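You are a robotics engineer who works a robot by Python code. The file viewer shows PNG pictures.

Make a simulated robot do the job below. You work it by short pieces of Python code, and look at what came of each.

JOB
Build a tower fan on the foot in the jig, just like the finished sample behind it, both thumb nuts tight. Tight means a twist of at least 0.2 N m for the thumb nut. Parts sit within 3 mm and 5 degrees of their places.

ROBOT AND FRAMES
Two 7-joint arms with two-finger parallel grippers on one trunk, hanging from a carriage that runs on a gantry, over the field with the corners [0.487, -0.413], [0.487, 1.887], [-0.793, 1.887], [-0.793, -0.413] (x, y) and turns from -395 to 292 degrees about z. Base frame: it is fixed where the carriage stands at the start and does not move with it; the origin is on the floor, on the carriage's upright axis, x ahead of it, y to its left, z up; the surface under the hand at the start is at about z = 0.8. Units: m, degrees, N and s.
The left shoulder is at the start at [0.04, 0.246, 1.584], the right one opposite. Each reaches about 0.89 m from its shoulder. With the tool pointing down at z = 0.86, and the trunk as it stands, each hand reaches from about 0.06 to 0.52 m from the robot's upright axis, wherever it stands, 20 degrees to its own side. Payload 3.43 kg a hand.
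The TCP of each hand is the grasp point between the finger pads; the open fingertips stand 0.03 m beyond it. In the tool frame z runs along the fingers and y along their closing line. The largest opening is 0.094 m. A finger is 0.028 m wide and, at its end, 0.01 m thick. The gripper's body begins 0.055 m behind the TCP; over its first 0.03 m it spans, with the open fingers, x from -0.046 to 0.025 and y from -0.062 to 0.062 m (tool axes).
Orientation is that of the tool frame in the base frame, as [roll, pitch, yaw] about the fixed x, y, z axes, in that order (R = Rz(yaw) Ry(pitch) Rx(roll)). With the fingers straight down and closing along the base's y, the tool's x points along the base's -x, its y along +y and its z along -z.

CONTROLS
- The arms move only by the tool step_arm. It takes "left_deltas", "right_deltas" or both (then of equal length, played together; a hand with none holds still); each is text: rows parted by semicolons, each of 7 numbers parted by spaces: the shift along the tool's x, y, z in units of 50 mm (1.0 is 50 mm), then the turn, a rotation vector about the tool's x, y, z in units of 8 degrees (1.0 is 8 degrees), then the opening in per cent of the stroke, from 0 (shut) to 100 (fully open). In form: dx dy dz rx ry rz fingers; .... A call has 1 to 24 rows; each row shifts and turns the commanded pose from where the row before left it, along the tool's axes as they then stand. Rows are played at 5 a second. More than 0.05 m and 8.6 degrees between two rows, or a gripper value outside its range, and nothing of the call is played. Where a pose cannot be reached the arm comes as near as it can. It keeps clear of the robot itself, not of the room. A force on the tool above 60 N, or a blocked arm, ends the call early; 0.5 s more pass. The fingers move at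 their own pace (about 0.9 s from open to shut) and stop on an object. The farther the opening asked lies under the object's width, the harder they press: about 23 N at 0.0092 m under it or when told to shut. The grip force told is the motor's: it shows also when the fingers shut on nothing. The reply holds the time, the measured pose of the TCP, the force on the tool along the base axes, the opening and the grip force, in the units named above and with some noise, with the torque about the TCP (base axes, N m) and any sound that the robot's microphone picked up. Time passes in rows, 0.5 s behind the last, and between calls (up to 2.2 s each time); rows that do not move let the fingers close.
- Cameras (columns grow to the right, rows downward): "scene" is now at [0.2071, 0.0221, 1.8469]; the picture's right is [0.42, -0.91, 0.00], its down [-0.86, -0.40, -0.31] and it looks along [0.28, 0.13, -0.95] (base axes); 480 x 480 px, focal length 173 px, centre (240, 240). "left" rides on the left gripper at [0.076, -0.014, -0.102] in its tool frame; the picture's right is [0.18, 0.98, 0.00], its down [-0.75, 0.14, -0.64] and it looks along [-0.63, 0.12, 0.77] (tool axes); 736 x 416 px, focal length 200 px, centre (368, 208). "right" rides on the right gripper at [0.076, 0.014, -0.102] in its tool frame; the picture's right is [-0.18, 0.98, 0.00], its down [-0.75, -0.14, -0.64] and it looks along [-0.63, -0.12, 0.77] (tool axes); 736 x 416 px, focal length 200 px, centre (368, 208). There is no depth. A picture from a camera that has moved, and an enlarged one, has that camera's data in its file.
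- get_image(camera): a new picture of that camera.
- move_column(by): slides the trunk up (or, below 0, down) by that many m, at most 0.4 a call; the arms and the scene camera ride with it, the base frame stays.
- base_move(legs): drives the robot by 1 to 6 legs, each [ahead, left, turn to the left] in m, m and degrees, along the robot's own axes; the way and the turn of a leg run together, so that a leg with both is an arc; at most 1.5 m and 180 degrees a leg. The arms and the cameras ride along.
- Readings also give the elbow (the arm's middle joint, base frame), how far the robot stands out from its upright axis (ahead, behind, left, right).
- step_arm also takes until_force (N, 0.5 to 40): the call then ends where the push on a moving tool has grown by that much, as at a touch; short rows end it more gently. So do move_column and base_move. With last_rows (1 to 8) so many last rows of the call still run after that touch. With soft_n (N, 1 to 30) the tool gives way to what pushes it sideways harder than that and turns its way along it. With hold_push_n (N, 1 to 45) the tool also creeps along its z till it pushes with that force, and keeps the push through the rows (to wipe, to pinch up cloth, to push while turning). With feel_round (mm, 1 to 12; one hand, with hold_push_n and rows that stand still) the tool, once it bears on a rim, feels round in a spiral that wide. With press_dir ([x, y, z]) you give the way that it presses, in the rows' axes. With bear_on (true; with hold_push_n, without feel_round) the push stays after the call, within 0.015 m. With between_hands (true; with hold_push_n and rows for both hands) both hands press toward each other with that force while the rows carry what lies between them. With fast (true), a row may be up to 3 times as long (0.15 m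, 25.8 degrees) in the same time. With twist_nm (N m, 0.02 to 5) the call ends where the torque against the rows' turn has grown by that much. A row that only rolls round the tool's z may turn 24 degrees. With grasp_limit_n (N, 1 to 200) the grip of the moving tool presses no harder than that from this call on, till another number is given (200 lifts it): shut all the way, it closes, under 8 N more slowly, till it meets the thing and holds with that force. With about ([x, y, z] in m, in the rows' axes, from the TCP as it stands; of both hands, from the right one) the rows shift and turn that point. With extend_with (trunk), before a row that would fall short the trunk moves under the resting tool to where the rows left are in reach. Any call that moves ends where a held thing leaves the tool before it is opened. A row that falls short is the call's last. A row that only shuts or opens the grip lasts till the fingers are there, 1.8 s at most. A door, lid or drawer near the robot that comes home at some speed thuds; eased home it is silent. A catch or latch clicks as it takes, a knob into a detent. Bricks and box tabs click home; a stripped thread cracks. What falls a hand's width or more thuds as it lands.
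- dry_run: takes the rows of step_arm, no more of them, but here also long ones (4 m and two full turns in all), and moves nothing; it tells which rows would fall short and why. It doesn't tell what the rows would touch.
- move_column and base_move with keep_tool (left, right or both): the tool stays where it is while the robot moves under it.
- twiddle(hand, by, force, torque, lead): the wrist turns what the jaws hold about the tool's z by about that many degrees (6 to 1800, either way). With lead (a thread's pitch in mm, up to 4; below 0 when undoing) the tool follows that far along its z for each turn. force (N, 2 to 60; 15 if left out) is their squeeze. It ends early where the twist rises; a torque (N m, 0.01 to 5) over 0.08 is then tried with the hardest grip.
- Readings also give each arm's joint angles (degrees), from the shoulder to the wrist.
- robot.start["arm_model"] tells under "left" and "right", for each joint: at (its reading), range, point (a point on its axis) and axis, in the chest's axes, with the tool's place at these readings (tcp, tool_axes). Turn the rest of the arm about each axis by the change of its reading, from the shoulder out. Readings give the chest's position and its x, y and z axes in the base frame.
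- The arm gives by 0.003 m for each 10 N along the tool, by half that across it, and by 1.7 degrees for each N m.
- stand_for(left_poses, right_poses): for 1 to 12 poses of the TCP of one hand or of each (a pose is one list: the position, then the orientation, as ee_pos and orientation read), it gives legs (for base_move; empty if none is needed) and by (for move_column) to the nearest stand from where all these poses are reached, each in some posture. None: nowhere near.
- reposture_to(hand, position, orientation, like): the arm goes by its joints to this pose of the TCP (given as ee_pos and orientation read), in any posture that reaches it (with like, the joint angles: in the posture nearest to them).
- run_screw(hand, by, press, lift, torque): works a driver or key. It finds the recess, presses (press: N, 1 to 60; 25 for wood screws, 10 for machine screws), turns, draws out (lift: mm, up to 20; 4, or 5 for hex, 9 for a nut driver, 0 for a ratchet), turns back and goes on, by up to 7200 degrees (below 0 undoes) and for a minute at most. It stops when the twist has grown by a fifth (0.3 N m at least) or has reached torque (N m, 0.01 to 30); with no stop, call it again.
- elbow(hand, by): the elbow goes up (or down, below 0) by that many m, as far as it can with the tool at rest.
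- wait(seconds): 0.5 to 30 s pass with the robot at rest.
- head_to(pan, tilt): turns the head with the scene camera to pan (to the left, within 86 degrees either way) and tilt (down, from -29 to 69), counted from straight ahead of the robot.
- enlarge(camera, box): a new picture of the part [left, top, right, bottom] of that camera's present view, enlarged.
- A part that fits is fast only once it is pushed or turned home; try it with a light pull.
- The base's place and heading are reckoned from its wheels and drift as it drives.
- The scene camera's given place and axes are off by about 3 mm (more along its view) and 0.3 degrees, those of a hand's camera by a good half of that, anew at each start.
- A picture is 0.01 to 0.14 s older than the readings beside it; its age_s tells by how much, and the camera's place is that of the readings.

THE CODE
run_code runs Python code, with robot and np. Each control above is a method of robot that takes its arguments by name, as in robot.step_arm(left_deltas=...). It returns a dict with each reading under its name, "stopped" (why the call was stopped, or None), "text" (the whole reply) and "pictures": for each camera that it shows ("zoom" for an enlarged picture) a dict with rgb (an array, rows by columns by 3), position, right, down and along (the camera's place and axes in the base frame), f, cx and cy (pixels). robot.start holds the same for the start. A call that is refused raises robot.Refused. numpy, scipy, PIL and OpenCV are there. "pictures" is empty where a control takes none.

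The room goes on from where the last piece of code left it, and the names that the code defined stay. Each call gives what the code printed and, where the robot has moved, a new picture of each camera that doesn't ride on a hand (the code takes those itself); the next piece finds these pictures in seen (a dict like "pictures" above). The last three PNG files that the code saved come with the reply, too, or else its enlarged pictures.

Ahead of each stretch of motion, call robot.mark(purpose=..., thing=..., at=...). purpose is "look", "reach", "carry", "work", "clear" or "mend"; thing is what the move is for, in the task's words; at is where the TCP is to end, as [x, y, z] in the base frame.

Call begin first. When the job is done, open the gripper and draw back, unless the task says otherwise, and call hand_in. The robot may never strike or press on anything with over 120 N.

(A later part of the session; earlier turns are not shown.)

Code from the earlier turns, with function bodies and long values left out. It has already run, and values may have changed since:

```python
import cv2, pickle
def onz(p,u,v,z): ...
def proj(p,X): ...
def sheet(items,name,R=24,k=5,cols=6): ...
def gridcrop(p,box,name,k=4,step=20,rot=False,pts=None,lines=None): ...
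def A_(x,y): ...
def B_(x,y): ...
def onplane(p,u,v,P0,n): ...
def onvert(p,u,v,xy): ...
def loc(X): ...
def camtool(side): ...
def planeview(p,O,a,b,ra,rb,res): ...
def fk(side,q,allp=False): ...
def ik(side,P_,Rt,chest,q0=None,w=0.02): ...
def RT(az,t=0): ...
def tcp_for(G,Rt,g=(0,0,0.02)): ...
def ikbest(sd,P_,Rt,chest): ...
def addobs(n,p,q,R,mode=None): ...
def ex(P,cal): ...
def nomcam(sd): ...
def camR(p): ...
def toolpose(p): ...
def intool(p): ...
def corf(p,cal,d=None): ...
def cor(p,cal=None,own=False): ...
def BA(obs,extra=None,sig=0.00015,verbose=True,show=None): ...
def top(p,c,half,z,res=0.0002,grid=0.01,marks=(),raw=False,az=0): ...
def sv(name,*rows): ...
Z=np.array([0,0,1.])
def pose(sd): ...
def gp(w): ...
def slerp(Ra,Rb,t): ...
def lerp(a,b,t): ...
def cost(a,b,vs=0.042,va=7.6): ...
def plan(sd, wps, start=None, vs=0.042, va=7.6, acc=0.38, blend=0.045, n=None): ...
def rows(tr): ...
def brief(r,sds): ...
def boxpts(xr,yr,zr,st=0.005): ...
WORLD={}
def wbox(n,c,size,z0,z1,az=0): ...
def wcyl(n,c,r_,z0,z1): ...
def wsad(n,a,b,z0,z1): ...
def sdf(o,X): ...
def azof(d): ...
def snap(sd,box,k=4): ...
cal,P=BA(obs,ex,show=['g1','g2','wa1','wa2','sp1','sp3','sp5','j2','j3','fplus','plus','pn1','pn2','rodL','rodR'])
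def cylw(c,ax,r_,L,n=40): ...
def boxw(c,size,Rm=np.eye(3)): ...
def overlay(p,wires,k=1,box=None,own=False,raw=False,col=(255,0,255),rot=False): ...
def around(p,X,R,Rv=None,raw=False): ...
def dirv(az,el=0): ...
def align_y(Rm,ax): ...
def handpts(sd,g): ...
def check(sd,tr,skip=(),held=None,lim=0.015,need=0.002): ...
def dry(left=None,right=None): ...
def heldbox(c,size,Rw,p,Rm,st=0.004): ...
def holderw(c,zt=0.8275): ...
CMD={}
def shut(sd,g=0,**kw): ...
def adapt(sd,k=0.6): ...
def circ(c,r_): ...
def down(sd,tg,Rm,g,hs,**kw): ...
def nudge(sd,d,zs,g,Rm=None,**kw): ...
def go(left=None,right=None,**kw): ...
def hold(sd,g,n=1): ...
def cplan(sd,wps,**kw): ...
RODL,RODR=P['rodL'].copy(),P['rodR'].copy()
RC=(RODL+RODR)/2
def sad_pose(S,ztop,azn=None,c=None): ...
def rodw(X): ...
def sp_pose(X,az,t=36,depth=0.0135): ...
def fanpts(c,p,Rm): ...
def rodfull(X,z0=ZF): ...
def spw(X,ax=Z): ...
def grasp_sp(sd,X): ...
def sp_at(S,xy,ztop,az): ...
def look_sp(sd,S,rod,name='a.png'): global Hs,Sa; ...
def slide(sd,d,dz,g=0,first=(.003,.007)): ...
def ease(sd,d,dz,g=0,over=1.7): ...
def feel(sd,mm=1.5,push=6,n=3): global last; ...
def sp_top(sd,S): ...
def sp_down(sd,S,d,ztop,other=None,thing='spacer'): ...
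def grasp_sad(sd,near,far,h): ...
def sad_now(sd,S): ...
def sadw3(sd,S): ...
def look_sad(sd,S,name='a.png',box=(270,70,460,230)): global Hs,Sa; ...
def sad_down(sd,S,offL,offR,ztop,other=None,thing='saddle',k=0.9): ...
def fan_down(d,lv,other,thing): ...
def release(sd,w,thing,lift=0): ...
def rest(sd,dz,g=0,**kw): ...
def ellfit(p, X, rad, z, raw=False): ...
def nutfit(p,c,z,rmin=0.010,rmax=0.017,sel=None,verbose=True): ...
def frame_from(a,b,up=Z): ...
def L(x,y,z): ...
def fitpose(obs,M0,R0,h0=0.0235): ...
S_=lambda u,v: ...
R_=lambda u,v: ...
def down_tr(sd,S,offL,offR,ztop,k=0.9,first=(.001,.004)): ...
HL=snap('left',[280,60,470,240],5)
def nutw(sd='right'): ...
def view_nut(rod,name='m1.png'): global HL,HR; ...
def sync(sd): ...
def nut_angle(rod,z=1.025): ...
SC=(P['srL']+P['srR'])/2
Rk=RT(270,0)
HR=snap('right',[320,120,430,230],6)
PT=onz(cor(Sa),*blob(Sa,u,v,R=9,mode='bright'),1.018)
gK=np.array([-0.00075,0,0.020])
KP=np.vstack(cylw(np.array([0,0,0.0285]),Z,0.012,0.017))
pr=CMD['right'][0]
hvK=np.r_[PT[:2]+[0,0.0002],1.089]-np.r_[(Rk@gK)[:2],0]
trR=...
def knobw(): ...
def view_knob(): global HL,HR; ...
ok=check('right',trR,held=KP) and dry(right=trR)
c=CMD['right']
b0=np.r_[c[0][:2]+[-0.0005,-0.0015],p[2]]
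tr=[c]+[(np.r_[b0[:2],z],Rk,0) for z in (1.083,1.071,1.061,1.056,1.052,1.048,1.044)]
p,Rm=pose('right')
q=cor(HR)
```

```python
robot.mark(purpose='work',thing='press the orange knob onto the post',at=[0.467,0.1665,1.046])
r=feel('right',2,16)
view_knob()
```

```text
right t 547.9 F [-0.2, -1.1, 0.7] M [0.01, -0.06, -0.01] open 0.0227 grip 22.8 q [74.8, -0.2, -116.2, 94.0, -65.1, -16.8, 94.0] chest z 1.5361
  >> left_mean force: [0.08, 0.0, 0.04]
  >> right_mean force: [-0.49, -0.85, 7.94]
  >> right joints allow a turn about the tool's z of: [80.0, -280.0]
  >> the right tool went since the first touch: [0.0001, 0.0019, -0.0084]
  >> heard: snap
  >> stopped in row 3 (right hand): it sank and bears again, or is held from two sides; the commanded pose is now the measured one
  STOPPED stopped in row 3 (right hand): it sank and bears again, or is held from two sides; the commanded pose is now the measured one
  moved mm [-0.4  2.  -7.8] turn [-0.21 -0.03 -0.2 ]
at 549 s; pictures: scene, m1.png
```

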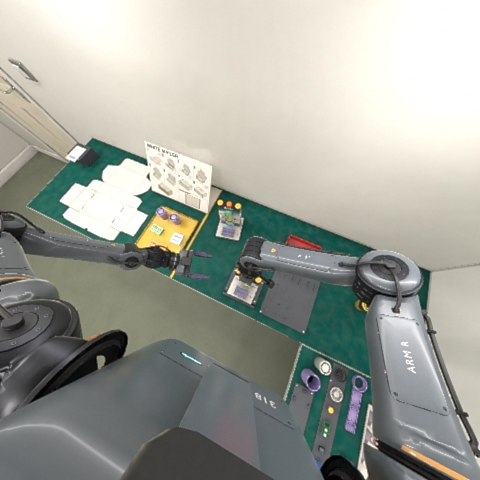

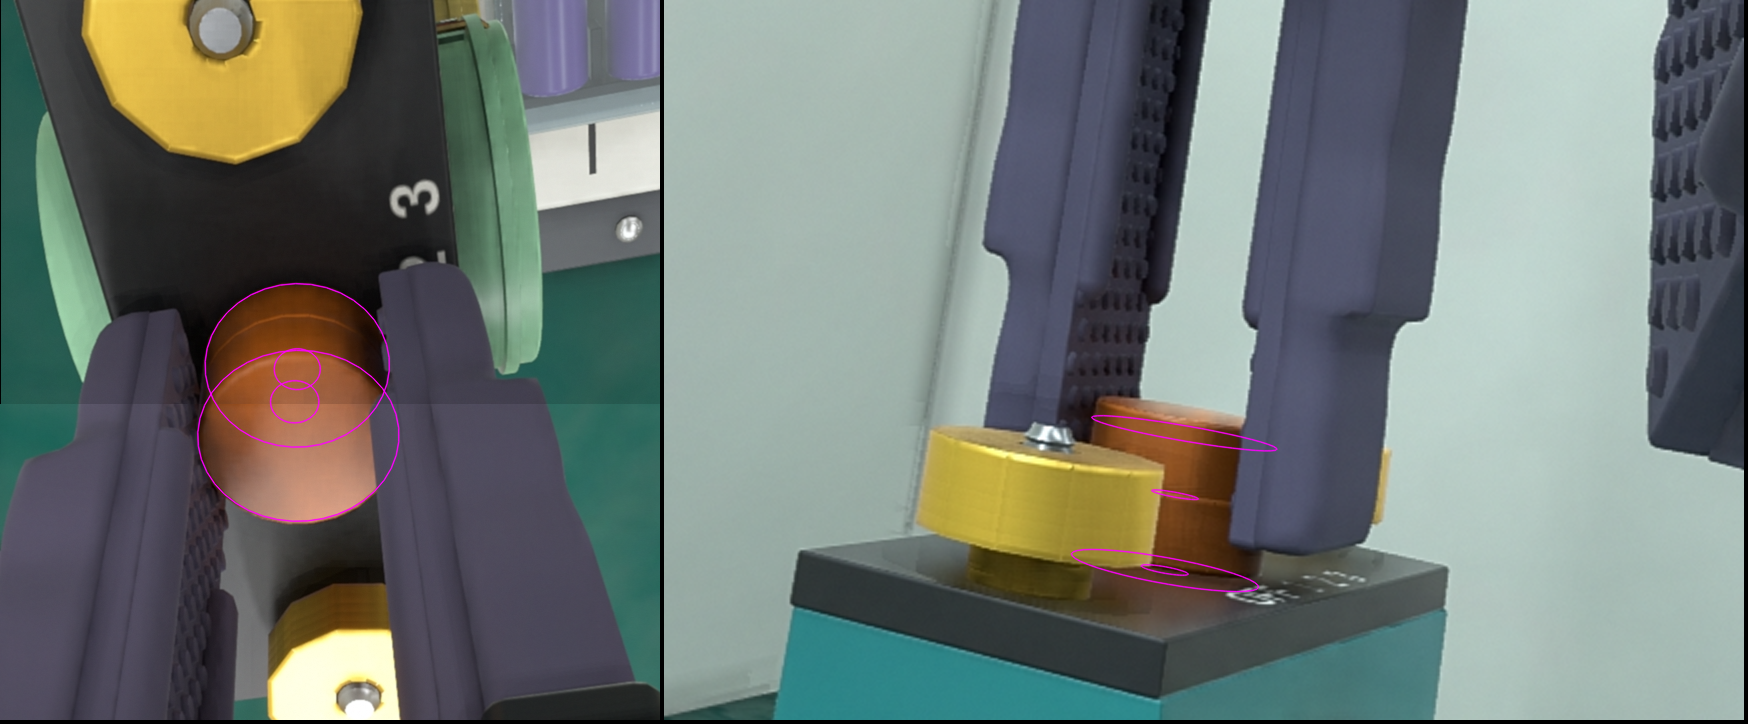

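```python
robot.mark(purpose='work',thing='try the orange knob with a light pull',at=[0.467,0.167,1.047])
r=robot.step_arm(right_deltas='0 0 -0.025 0 0 0 0; 0 0 -0.025 0 0 0 0; 0 0 -0.02 0 0 0 0',until_force=2.5);last=r
brief(r,['right']);print(sync('right')[0]);view_knob()
```

```text
right t 549.5 F [1.6, -0.8, 0.0] M [0.0, -0.1, 0.0] open 0.0227 grip 23.0 q [74.7, -0.2, -116.2, 94.0, -65.2, -16.9, 94.1] chest z 1.5363
  >> right joints allow a turn about the tool's z of: [80.0, -280.0]
  >> stopped in row 3 (right hand): the force on the tool changed by as much as was asked; the commanded pose now lies on the row's line, as far along as the tool got
  STOPPED stopped in row 3 (right hand): the force on the tool changed by as much as was asked; the commanded pose now lies on the row's line, as far along as the tool got
[0.4668 0.1671 1.0458]
at 550 s; pictures: scene, m1.png
```

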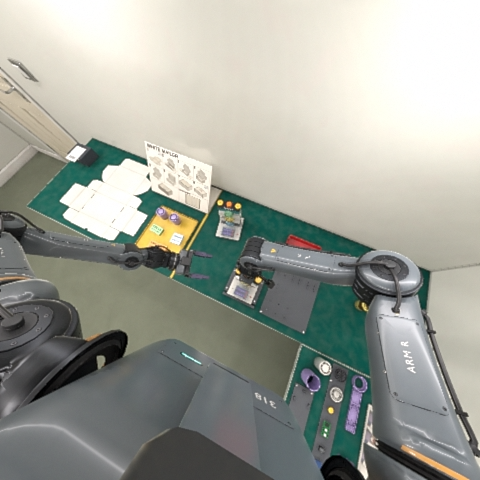

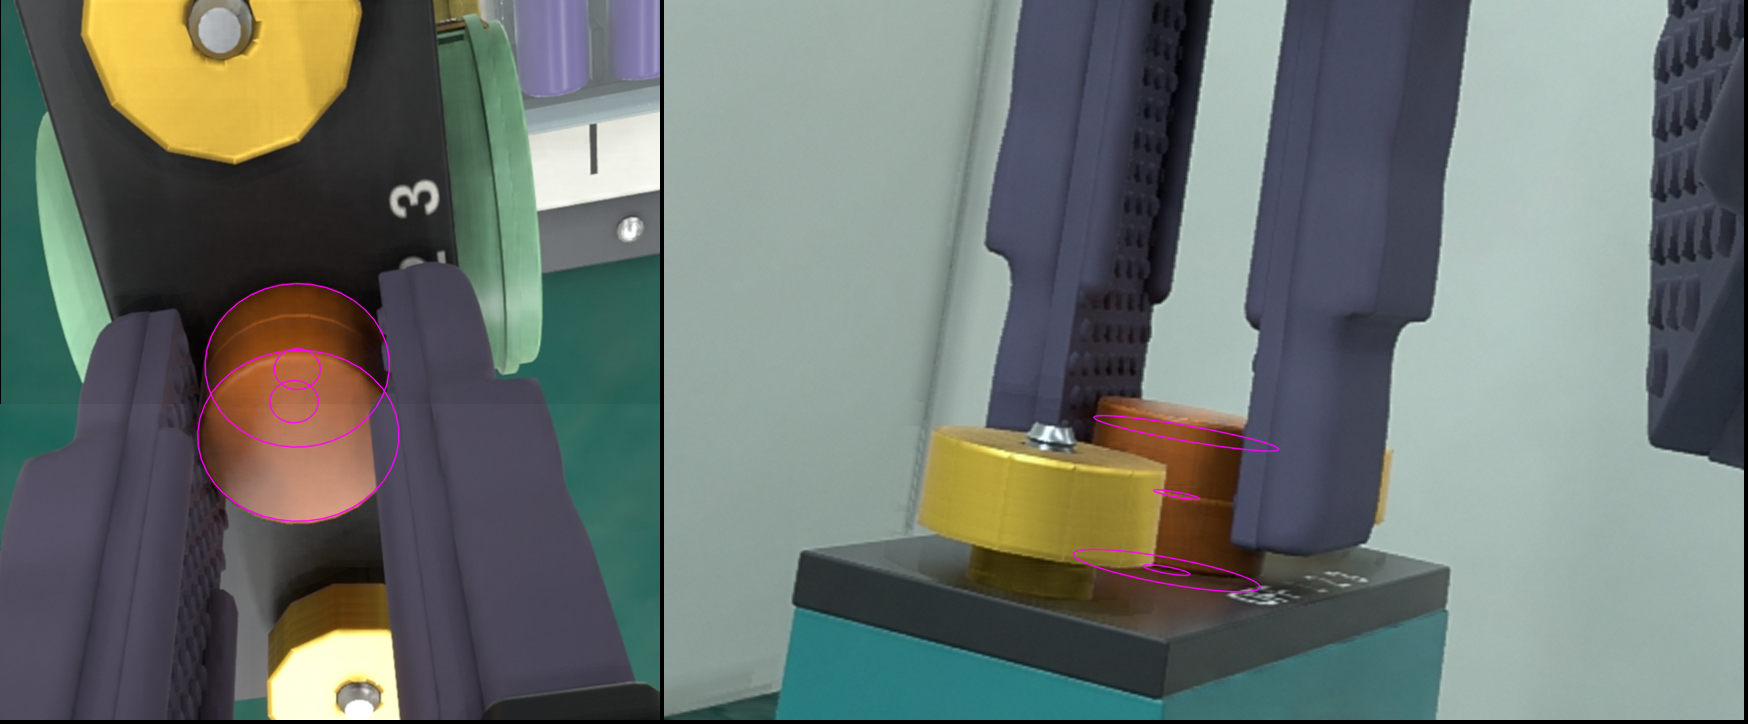

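```python
wcyl('knob',PT,0.012,1.01,1.028)
c=CMD['right'];Rr_=RT(232,50);Cc=np.array([0.27,-0.10,1.06]);restR=Cc-Rr_@np.array([0.076,0.014,-0.102]);print(restR)
robot.mark(purpose='clear',thing='orange knob and finished tower fan',at=restR.round(3).tolist())
go(right=[c,(c[0],c[1],gp(0.045))],quiet=True)
pr,Rr=CMD['right'][:2]
trR=cplan('right',[(pr+[0,0,0.055],Rr,gp(0.05),0.025),(pr+[-0.05,-0.09,0.06],RT(255,18),gp(0.07),0.05),(restR,Rr_,gp(0.09))])
ok=check('right',trR) and dry(right=trR)
if ok:
    r=go(right=trR)
    pr_=robot.get_image(camera='right')['pictures']['right'];pr_['cam']='right';u,v=proj(cor(pr_),np.array([[0.45,0.167,0.92]]))[0];print(u,v)
    HR=snap('right',[max(0,int(u)-95),max(0,int(v)-85),int(u)+95,int(v)+85],6)
    sv('m1.png',[HR['rgb'][::-1,::-1]])
    Sa=snap('scene',[205,185,280,310],6)
    sv('m2.png',[cv2.resize(Sa['rgb'],None,fx=1.6,fy=1.6,interpolation=cv2.INTER_CUBIC)])
```

```text
[ 0.3592 -0.0086  1.0527]
right 12 rows; near: finger-tower 5mm@0, finger-knob 10mm@0
every row is in reach
right t 553.5 F [-0.3, 0.4, 0.4] M [0.01, -0.02, -0.02] open 0.0926 grip 0.1 q [35.1, 63.2, -123.0, 125.6, 35.3, -19.1, 30.1] chest z 1.5362
  >> right joints allow a turn about the tool's z of: [140.0, -200.0]
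  at [ 0.3593 -0.0086  1.0514] err mm [ 0.1 -0.1 -1.3] deg [0.04 0.23 0.04] rows 12
393.51767069264446 119.44230810704363
at 554 s; pictures: scene, m1.png, m2.png
```

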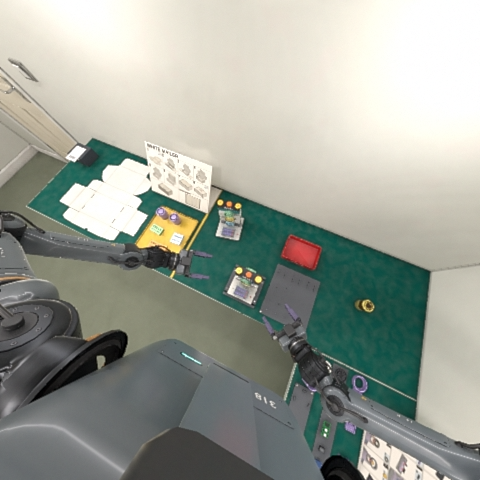

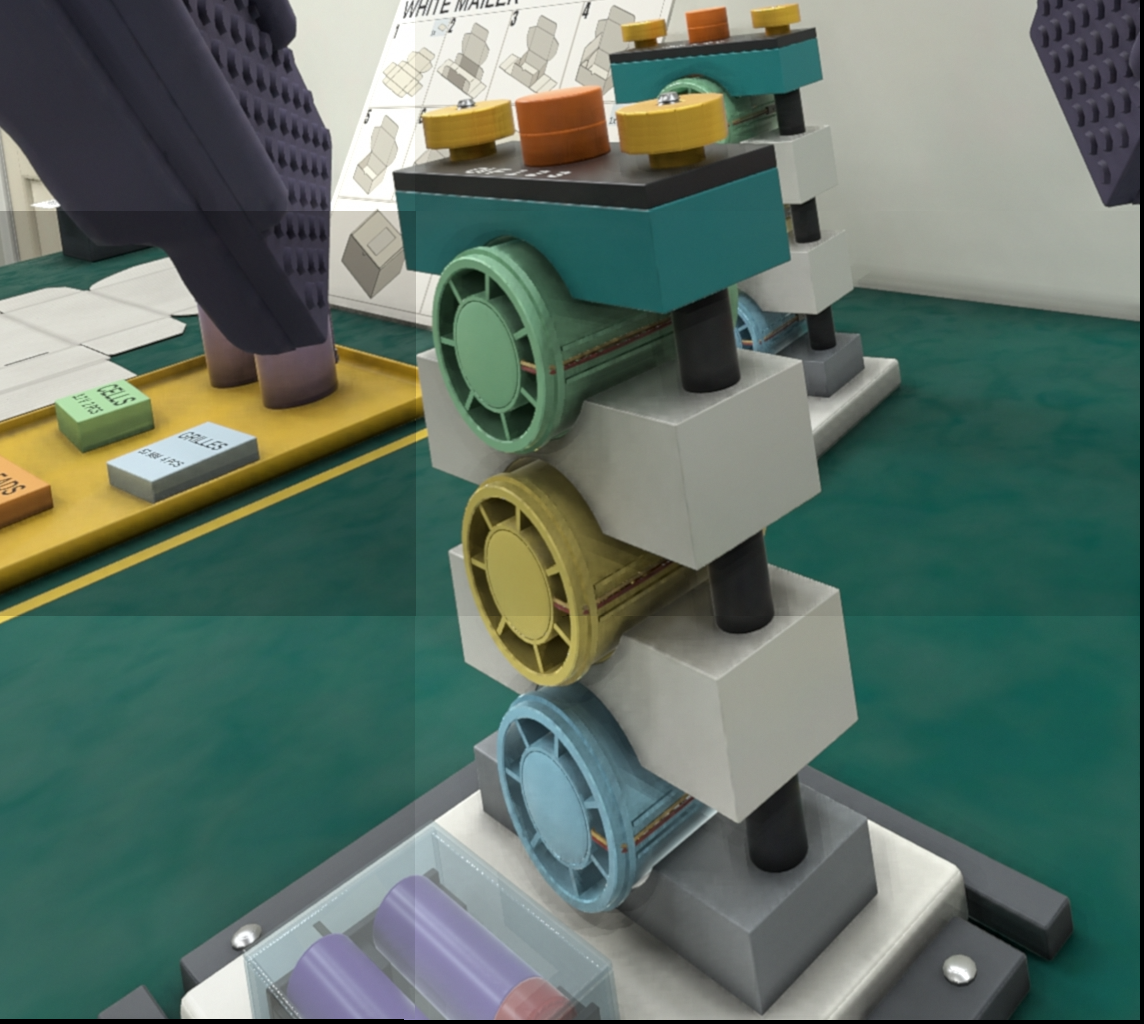

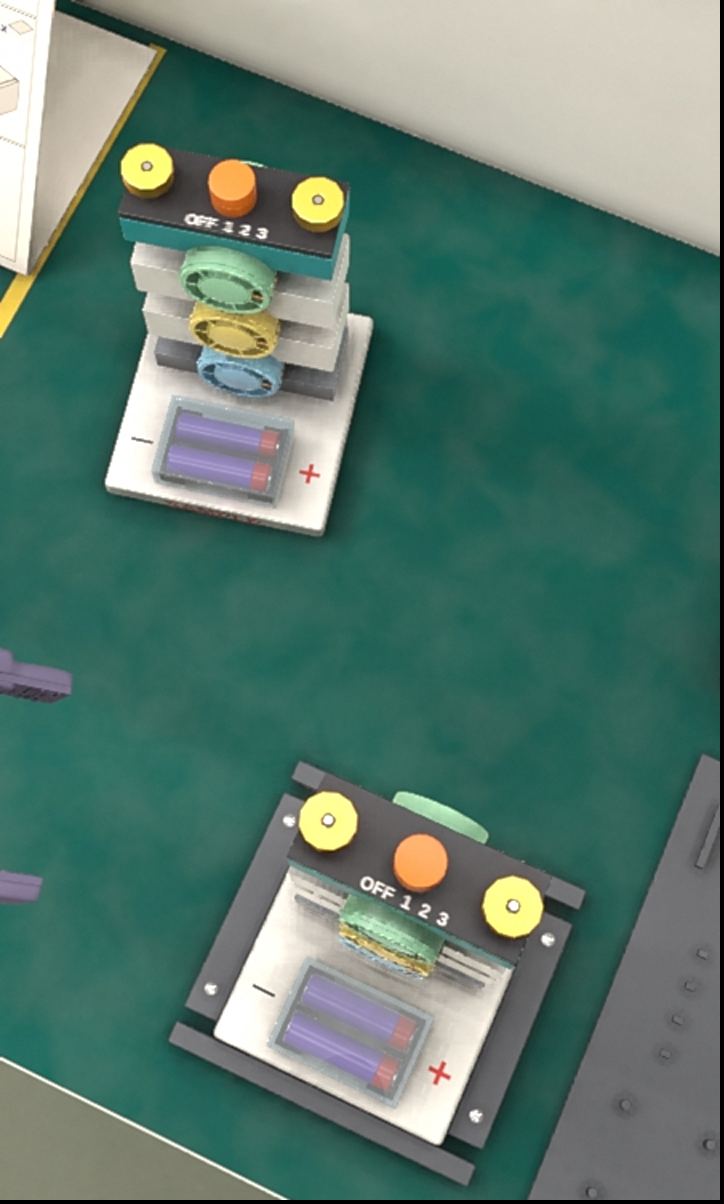

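```python
def face(p,c,az,dx,res=0.00025):
    # front view of the plane dx ahead of the rods' plane
    a=np.radians(az);e1=np.array([np.cos(a),np.sin(a),0]);e2=np.array([-np.sin(a),np.cos(a),0])
    zs=np.arange(1.04,0.81,-res);ys=np.arange(0.07,-0.07,-res)
    X=np.r_[c[:2],0]+e1*dx+ys[None,:,None]*e2+zs[:,None,None]*Z
    uv=proj(cor(p),X).astype('float32');im=cv2.remap(np.asarray(p['rgb']),uv[...,0]-.5,uv[...,1]-.5,cv2.INTER_CUBIC).copy()
    for z in np.arange(0.82,1.04,0.01): cv2.line(im,(0,int((1.04-z)/res)),(12,int((1.04-z)/res)),(255,0,255),1)
    return im,zs,ys
azs=azof(P['srL']-P['srR'])-90
Ss=snap('scene',[205,185,255,245],6)
out=[]
for p_,c_,az_ in ((HR,RC,0),(Ss,SC,azs)):
    im,zs,ys=face(p_,c_,az_,-0.0335)
    for z in (0.8475,0.9075,0.9675): cv2.circle(im,(280,int((1.04-z)/0.00025)),int(0.0255/0.00025),(255,0,255),1,cv2.LINE_AA)
    out.append(im)
sv('m1.png',out)
out=[]
for p_,c_,az_ in ((HR,RC,0),(Ss,SC,azs)):
    im,zs,ys=face(p_,c_,az_,-0.022)
    for z in (1.0103,1.0043,0.9808,0.955,0.921,0.895,0.861,0.835): cv2.line(im,(48,int((1.04-z)/0.00025)),(512,int((1.04-z)/0.00025)),(255,0,255),1)
    for x in (48,512): cv2.line(im,(x,0),(x,900),(255,0,255),1)
    out.append(im)
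sv('m2.png',out)
```

```text
at 554 s; pictures: m1.png, m2.png
```

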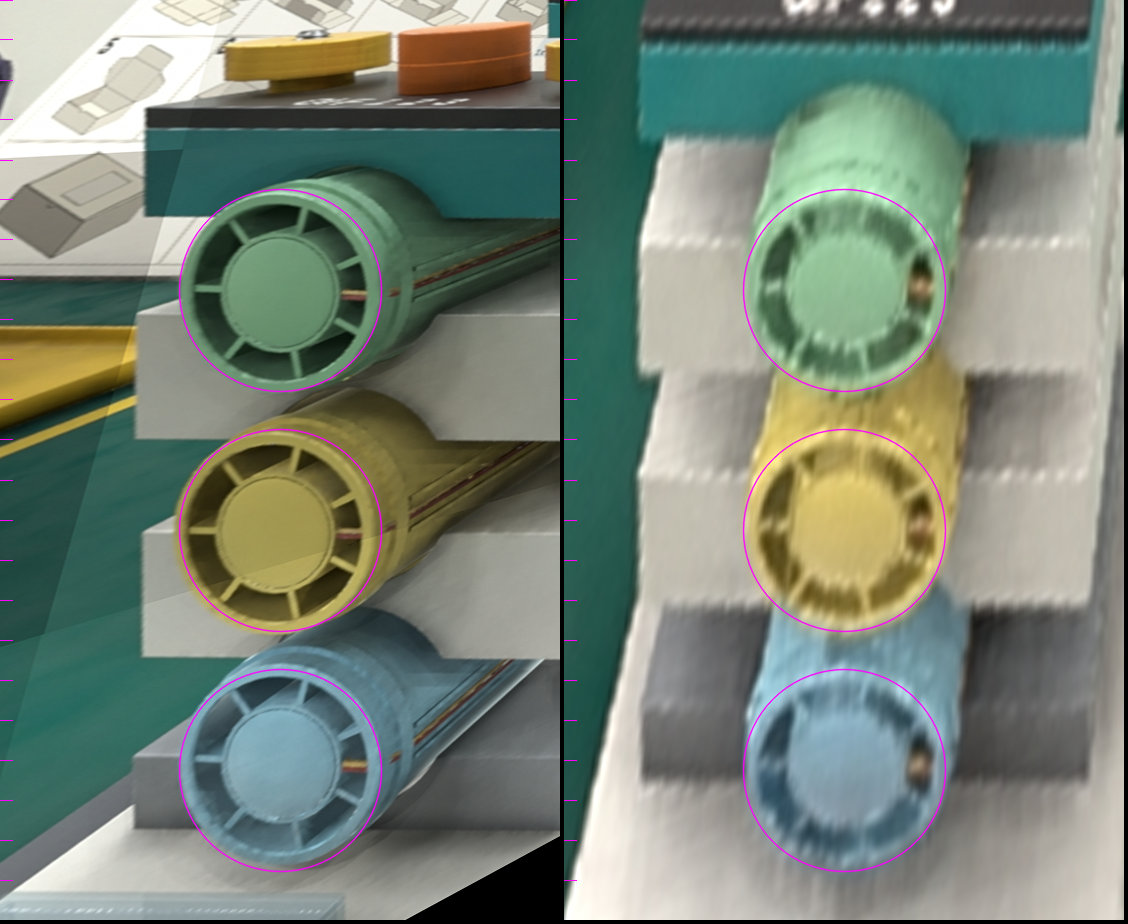

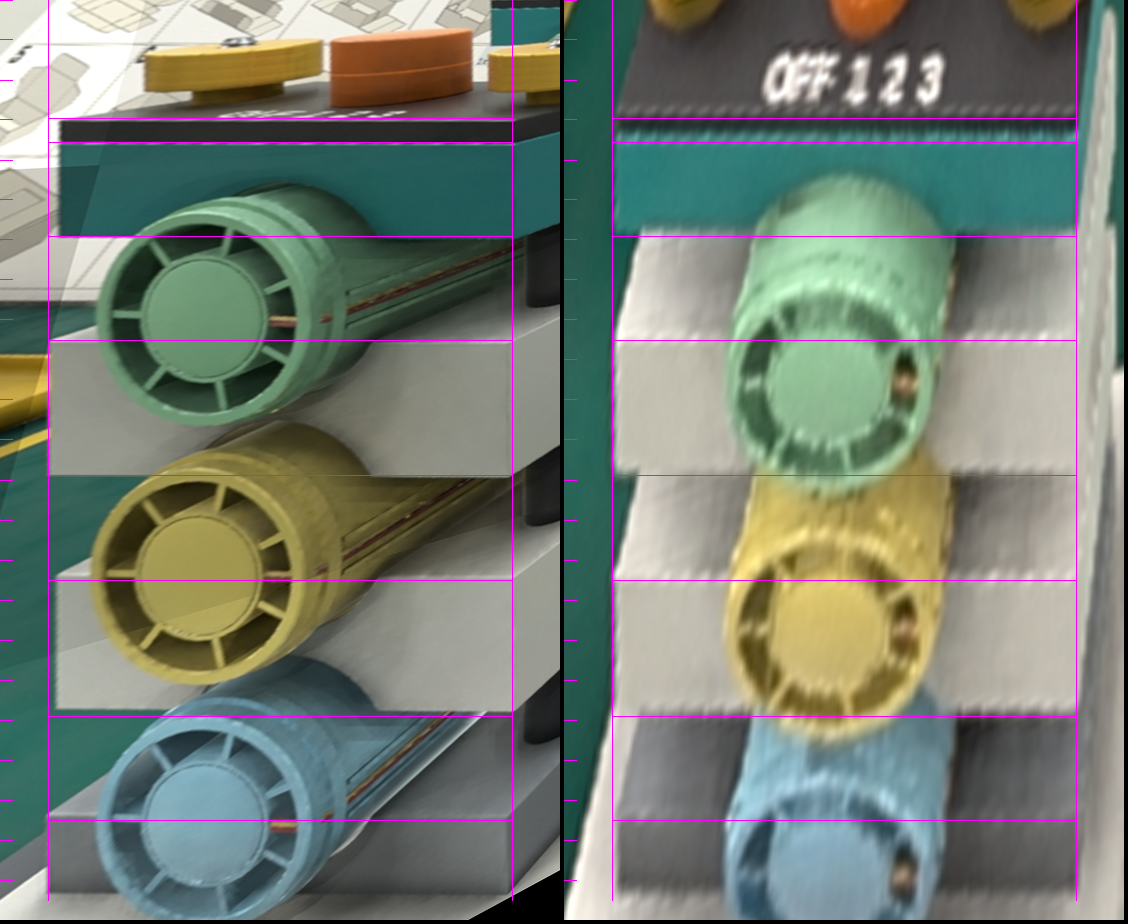

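Request:
hand_in()

```text
Handed in.
```

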